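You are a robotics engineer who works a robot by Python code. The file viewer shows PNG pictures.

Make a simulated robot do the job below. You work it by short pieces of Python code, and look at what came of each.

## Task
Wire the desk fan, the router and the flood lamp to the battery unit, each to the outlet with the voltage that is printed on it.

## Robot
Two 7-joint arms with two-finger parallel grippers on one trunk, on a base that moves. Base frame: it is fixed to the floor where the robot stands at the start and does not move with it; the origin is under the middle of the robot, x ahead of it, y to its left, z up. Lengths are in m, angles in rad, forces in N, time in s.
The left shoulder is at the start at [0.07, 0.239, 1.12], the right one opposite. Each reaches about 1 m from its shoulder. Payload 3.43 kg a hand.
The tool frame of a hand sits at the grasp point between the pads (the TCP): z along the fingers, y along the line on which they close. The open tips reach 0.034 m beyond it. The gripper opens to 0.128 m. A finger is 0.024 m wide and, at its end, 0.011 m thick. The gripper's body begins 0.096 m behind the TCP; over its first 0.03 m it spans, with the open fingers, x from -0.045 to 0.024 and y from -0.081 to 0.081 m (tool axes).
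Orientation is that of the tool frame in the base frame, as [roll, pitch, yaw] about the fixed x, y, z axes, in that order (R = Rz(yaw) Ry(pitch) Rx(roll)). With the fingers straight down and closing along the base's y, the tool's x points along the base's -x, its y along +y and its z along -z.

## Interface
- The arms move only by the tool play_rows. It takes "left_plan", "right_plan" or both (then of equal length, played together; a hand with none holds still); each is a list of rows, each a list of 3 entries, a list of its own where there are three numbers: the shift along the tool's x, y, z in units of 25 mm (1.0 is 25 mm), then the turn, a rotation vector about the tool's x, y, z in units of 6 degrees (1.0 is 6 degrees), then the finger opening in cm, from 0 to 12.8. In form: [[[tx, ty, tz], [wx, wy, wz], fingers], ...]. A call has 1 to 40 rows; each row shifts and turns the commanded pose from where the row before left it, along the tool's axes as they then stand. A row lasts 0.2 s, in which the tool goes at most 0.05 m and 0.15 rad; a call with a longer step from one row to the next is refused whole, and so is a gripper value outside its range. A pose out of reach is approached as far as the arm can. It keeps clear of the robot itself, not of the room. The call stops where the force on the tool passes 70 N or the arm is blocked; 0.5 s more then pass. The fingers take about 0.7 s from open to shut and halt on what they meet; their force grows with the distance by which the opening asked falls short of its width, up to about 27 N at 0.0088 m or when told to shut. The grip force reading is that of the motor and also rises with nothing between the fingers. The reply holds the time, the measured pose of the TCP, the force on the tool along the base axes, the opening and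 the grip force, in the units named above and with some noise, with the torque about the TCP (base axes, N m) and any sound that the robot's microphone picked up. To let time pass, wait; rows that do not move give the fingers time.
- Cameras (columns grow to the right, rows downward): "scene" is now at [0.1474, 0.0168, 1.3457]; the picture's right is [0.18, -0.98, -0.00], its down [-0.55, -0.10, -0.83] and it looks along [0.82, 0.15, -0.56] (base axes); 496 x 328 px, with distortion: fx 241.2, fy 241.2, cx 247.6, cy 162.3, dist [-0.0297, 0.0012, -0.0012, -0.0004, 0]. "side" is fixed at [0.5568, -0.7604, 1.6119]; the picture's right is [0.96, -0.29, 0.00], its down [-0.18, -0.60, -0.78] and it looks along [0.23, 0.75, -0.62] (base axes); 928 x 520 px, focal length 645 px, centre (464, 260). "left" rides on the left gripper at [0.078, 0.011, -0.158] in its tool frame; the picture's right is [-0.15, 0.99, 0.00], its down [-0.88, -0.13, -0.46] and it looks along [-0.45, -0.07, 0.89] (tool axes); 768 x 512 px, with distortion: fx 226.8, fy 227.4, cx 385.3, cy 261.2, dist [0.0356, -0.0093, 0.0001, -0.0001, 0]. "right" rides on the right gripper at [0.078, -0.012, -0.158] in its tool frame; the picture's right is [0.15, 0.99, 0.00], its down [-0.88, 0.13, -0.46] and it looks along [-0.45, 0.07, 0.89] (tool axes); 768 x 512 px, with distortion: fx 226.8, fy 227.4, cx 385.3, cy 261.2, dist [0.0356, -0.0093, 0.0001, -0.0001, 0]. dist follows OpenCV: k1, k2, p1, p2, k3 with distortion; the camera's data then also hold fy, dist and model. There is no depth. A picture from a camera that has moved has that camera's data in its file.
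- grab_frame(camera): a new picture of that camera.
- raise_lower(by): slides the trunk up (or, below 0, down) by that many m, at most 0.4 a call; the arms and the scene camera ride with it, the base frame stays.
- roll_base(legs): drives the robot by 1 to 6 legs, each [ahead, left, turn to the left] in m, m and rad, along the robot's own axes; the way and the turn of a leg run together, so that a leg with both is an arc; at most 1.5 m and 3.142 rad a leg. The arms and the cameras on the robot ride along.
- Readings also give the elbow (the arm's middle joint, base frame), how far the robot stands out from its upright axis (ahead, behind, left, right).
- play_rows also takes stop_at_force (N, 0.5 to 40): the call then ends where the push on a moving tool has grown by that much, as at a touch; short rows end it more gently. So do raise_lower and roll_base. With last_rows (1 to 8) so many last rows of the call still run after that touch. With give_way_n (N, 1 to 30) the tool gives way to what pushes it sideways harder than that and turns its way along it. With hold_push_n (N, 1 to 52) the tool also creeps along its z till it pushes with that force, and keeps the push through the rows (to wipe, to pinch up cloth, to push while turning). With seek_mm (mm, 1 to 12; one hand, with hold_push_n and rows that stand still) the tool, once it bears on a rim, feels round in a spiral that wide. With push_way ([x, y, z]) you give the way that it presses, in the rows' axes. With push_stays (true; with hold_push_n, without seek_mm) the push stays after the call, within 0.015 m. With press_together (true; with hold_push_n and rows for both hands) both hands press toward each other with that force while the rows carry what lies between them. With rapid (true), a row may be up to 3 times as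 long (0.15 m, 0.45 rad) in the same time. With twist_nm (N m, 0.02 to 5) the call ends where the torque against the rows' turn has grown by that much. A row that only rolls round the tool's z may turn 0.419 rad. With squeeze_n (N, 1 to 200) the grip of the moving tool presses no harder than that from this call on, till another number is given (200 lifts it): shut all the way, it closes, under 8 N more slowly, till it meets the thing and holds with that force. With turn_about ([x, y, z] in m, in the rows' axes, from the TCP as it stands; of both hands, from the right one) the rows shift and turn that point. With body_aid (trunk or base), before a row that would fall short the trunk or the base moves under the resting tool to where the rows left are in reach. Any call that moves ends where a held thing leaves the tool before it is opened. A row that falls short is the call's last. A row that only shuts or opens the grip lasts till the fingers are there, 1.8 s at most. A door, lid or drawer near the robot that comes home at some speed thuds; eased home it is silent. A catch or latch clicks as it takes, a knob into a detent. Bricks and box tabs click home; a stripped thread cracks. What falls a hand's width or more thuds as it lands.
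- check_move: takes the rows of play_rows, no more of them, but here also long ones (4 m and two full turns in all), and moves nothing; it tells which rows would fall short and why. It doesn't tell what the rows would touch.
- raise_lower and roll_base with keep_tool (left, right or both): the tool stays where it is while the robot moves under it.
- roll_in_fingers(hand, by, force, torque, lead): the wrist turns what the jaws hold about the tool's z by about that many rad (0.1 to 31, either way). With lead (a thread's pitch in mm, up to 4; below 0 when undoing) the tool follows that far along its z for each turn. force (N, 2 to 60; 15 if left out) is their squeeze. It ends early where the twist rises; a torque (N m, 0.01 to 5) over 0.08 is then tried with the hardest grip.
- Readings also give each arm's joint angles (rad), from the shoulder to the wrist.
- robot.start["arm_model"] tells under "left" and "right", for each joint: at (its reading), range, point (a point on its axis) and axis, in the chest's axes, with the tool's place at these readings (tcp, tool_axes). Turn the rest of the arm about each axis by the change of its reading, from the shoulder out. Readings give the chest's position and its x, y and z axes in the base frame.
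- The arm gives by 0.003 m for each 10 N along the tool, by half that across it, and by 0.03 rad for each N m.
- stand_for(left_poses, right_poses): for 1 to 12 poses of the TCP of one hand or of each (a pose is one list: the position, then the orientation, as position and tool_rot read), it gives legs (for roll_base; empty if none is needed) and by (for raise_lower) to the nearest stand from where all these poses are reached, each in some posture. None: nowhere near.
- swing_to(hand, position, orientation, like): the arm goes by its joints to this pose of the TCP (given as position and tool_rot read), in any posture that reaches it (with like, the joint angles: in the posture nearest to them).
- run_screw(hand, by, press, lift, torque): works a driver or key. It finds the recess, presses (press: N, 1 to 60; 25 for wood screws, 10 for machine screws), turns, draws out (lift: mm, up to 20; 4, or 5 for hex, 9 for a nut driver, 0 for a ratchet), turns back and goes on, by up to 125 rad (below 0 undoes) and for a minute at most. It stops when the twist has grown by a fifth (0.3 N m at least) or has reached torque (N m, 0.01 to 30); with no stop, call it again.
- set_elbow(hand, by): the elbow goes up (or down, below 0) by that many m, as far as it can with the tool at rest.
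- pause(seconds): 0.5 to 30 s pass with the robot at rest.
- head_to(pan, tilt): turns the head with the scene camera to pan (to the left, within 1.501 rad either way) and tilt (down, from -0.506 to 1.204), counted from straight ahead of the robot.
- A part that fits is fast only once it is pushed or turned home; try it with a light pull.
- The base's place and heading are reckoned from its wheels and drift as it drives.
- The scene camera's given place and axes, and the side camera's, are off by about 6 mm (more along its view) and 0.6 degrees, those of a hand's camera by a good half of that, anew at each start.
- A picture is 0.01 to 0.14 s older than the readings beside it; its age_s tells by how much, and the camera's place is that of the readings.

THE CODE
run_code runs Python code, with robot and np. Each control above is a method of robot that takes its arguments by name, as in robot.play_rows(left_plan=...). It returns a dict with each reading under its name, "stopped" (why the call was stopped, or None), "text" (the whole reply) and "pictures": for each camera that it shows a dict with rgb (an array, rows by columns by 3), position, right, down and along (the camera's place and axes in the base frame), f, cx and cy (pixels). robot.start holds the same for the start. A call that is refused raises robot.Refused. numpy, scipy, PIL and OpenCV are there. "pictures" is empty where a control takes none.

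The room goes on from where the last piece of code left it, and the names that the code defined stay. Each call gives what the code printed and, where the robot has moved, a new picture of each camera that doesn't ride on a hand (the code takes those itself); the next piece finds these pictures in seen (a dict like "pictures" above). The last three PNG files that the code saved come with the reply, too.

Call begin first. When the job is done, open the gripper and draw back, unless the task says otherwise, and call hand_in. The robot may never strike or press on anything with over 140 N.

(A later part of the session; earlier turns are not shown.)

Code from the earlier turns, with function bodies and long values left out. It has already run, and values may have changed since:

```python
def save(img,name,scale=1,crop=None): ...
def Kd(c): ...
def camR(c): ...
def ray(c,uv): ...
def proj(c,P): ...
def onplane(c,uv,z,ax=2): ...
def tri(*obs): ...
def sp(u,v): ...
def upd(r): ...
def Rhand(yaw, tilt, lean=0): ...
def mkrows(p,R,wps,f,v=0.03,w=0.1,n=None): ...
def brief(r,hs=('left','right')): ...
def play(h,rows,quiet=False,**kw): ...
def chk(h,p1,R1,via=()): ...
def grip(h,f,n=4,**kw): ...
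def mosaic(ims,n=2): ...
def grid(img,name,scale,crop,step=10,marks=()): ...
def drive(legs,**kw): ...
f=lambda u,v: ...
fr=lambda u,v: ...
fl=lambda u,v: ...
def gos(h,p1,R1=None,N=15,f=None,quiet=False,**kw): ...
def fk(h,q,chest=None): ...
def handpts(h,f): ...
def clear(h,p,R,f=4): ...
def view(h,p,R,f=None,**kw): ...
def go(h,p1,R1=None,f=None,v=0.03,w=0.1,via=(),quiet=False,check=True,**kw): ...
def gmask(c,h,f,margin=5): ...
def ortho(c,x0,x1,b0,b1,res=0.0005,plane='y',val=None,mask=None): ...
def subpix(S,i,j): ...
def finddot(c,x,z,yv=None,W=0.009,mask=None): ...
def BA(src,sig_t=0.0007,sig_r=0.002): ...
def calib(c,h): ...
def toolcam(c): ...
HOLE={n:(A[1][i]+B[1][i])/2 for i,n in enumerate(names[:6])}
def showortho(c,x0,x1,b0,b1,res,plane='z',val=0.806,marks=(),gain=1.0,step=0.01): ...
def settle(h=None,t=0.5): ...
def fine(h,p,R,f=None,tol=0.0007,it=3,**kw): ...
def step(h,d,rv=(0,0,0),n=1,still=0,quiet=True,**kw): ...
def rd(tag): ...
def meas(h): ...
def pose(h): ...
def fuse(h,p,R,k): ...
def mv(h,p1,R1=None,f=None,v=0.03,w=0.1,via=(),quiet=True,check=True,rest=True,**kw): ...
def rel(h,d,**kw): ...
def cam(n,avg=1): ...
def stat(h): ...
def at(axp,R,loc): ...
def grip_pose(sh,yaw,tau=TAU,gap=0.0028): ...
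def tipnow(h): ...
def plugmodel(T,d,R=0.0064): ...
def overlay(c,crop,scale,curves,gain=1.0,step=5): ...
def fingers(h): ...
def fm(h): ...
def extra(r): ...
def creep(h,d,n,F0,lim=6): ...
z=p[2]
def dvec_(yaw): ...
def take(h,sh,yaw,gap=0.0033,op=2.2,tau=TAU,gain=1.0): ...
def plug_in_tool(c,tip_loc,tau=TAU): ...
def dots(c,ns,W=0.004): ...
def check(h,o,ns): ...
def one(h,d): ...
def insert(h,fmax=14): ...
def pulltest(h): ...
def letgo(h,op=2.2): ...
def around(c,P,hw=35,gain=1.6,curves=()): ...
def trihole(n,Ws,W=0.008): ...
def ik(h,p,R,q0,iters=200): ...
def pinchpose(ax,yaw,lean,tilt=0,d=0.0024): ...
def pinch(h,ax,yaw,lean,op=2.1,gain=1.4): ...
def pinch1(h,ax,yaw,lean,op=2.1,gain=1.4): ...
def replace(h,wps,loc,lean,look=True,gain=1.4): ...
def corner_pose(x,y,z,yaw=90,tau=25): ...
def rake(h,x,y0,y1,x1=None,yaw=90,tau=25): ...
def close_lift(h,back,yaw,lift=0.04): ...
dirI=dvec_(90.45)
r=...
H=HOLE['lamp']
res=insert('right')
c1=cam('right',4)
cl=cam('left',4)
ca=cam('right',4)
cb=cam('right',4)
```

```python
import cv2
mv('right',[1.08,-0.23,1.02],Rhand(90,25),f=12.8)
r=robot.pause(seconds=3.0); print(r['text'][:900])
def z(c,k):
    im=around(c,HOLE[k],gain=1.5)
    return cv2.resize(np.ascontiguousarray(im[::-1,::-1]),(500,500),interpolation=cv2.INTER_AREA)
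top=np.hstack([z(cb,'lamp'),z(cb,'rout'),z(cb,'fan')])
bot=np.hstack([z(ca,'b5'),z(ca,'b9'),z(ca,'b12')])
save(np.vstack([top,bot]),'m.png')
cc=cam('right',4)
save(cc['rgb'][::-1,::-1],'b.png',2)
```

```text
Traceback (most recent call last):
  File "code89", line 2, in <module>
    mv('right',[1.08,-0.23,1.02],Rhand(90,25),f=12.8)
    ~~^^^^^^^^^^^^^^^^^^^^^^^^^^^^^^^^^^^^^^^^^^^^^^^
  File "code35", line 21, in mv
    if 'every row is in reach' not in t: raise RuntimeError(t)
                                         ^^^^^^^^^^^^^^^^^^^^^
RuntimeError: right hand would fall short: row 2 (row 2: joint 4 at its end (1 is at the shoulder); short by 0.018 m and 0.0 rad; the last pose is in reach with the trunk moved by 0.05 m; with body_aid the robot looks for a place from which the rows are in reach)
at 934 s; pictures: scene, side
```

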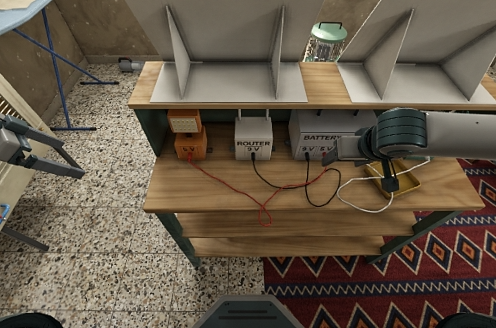

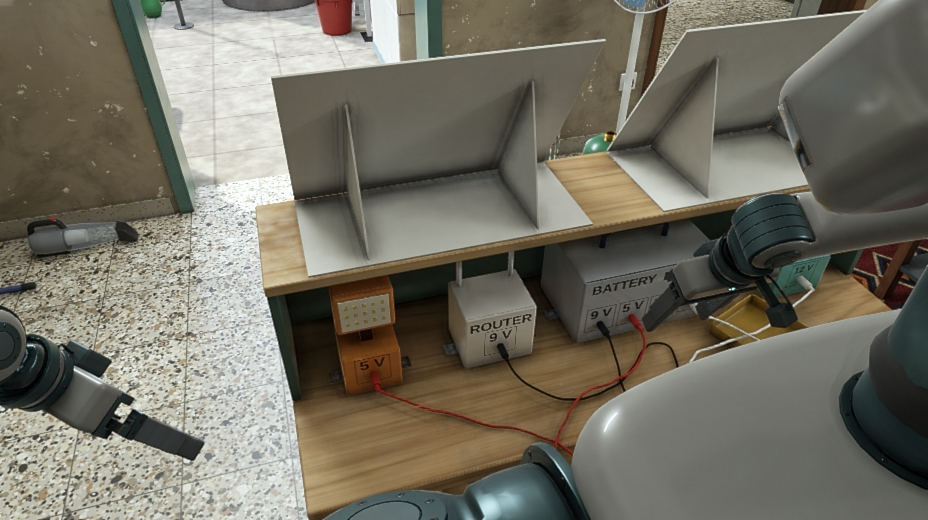

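```python
for p in ([0.92,-0.22,1.02],[0.92,-0.21,1.00],[1.0,-0.20,0.99],[1.08,-0.19,0.97]):
    try:
        mv('right',p,Rhand(90,25),f=12.8); print('at',p); break
    except RuntimeError as e:
        print(p,str(e)[:120])
r=robot.pause(seconds=3.0); print(r['text'][:1200])
def z(c,k):
    im=around(c,HOLE[k],gain=1.5)
    return cv2.resize(np.ascontiguousarray(im[::-1,::-1]),(500,500),interpolation=cv2.INTER_AREA)
top=np.hstack([z(cb,'lamp'),z(cb,'rout'),z(cb,'fan')])
bot=np.hstack([z(ca,'b5'),z(ca,'b9'),z(ca,'b12')])
save(np.vstack([top,bot]),'m.png')
cc=cam('right',4)
save(cc['rgb'][::-1,::-1],'b.png',2)
```

```text
at [0.92, -0.22, 1.02]
time_s: 939.7
left_position: [0.3406, -0.1995, 0.9911]
left_tool_rot: [-3.138, 0.435, -2.356]
left_ft_force: [0.0, 0.6, 0.1]
left_mean force: [-0.02, 0.04, 0.17]
left_ft_torque: [0.03, 0.03, 0.04]
left_opening: 0.1279
left_grasp_force: 0.1
left_joint angles: [0.983, 1.536, -1.161, 1.99, 1.634, -1.018, -0.379]
left_elbow: [0.1653, -0.5716, 1.2643]
right_position: [0.9198, -0.2214, 1.02]
right_tool_rot: [-3.139, 0.432, -1.569]
right_ft_force: [-0.6, 0.3, -0.1]
right_mean force: [0.03, 0.13, 0.05]
right_ft_torque: [0.03, 0.01, 0.0]
right_opening: 0.1278
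right_grasp_force: 0.0
right_joint angles: [1.429, 0.543, -1.583, 2.421, 1.014, -1.717, 1.834]
right_elbow: [1.2645, -0.2415, 1.2239]
trunk travel left (down, up): [-0.757, 0.183]
robot x, y, heading: [0.8279, -0.6923, 1.562]
stands out: [0.56, 0.301, 0.751, 0.486]
chest position: [0.8159, -0.6992, 1.2782]
chest axes: [[0.0054, 1.0, 0.0059], [-0.9999, 0.0054, -0.0105], [-0.0105, -0.0059, 0.9999]]
head pan, tilt: [0.0, 0.949]
at 940 s; pictures: scene, side, m.png, b.png
```

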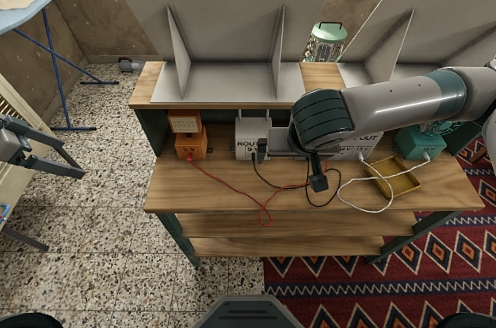

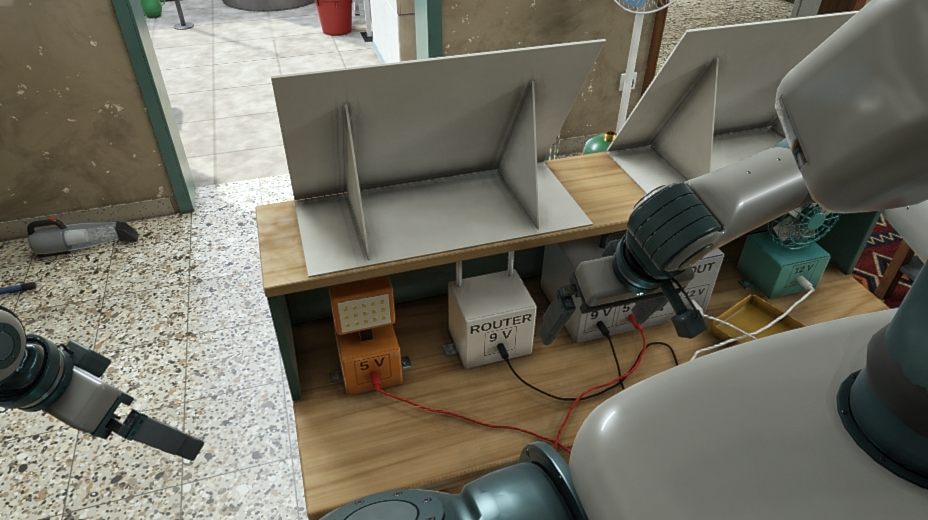

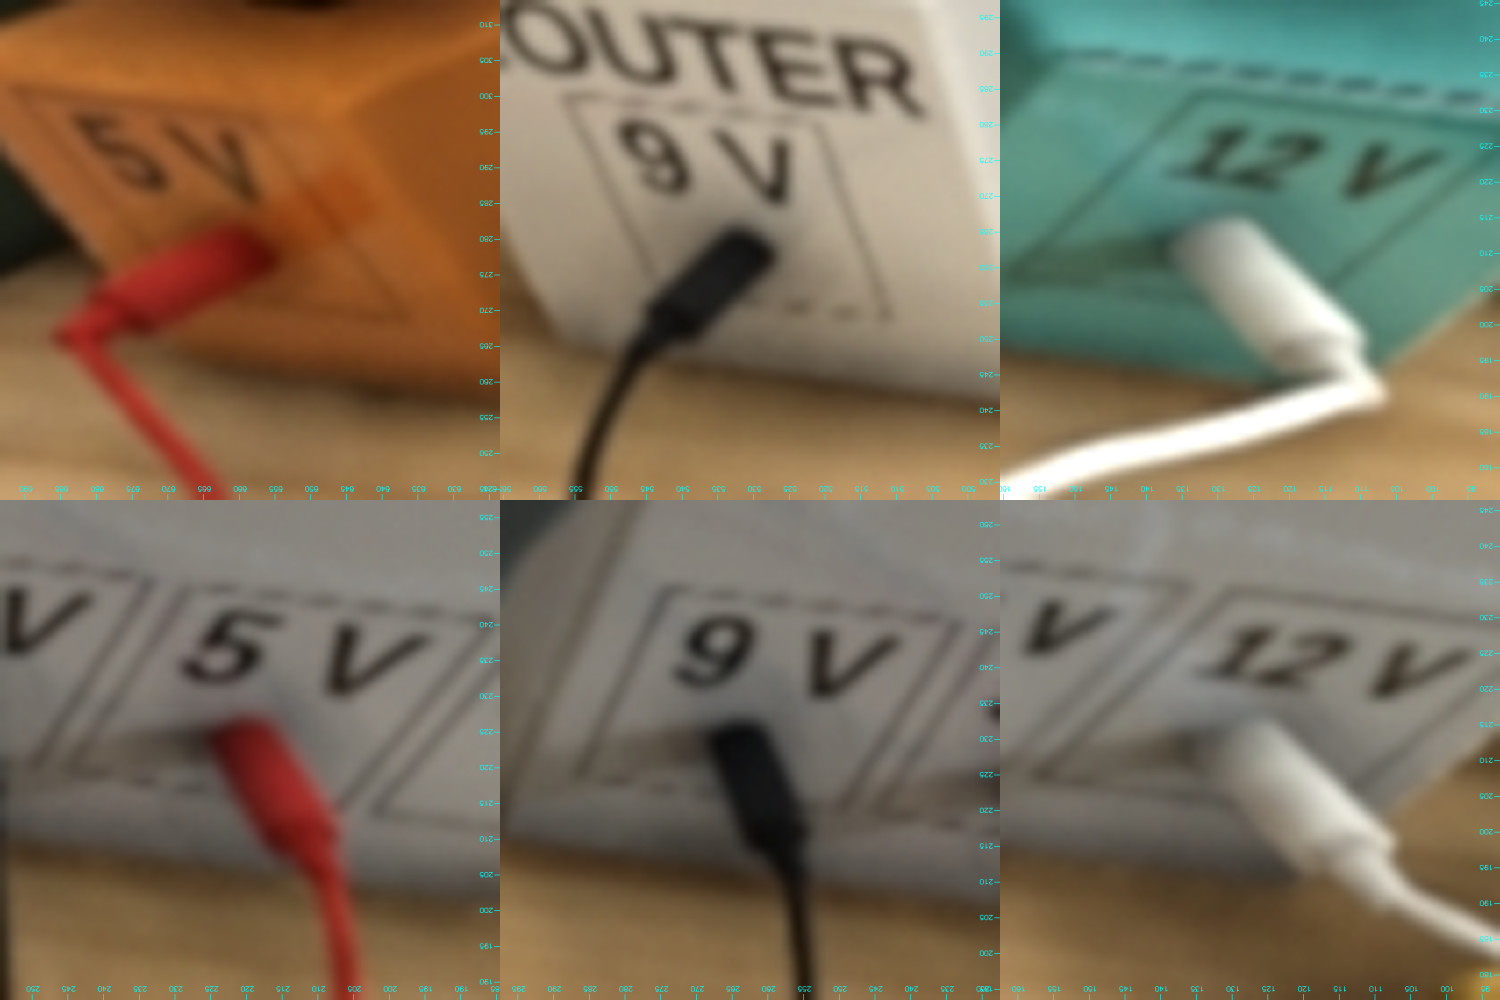

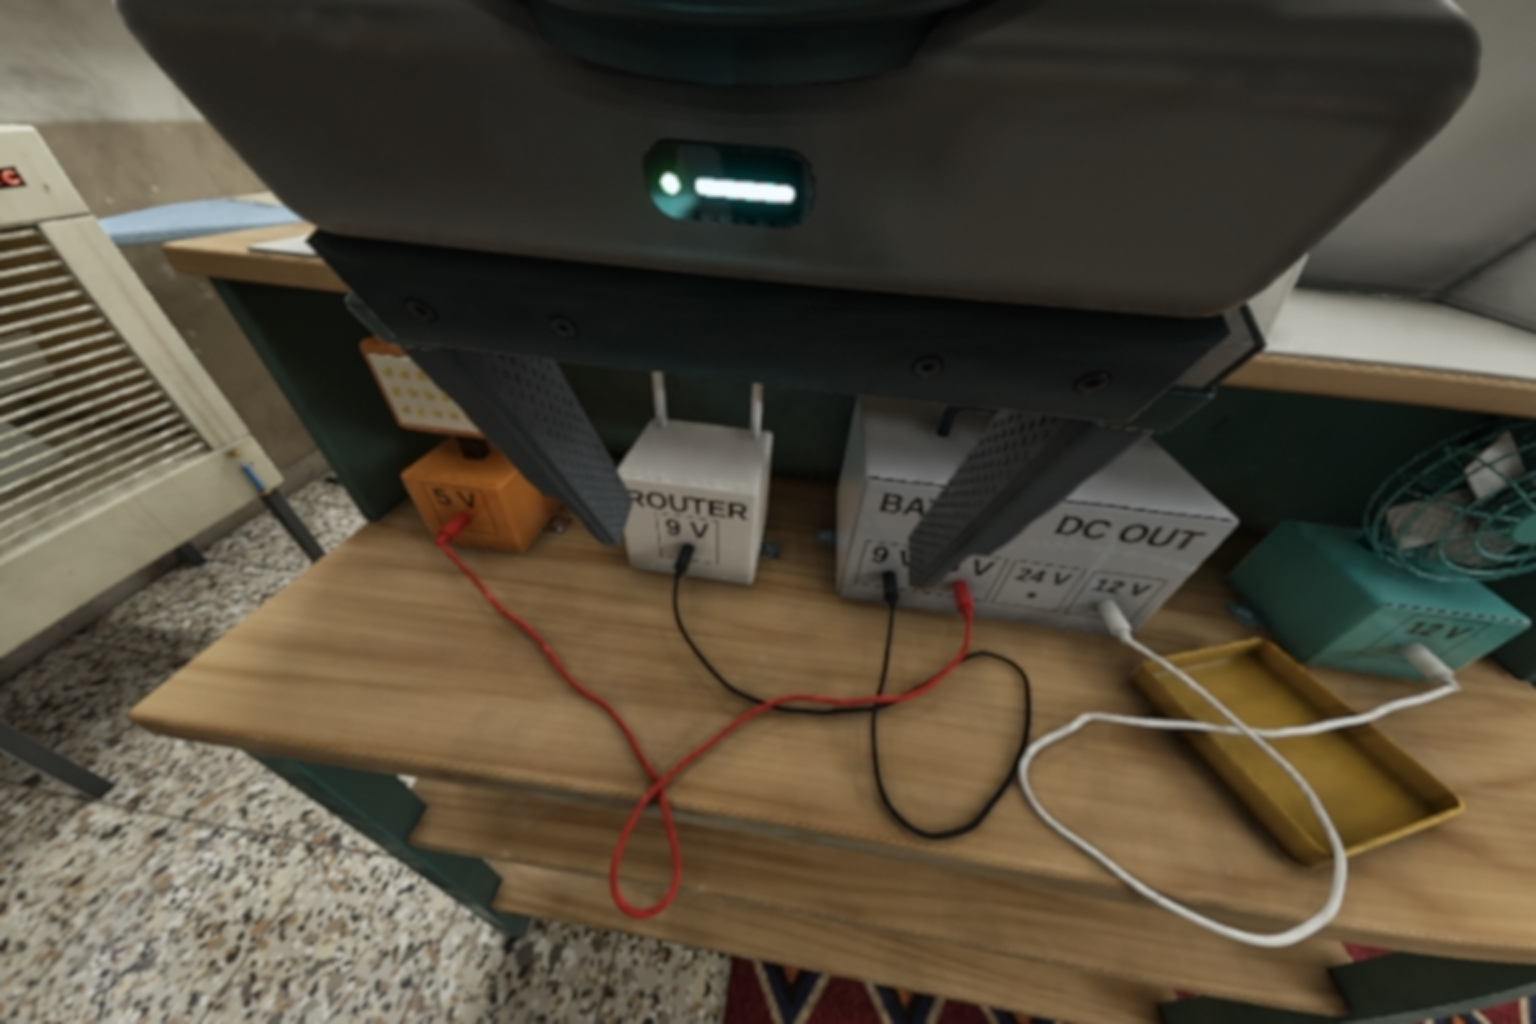

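Request:
hand_in()

```text
Handed in.
```

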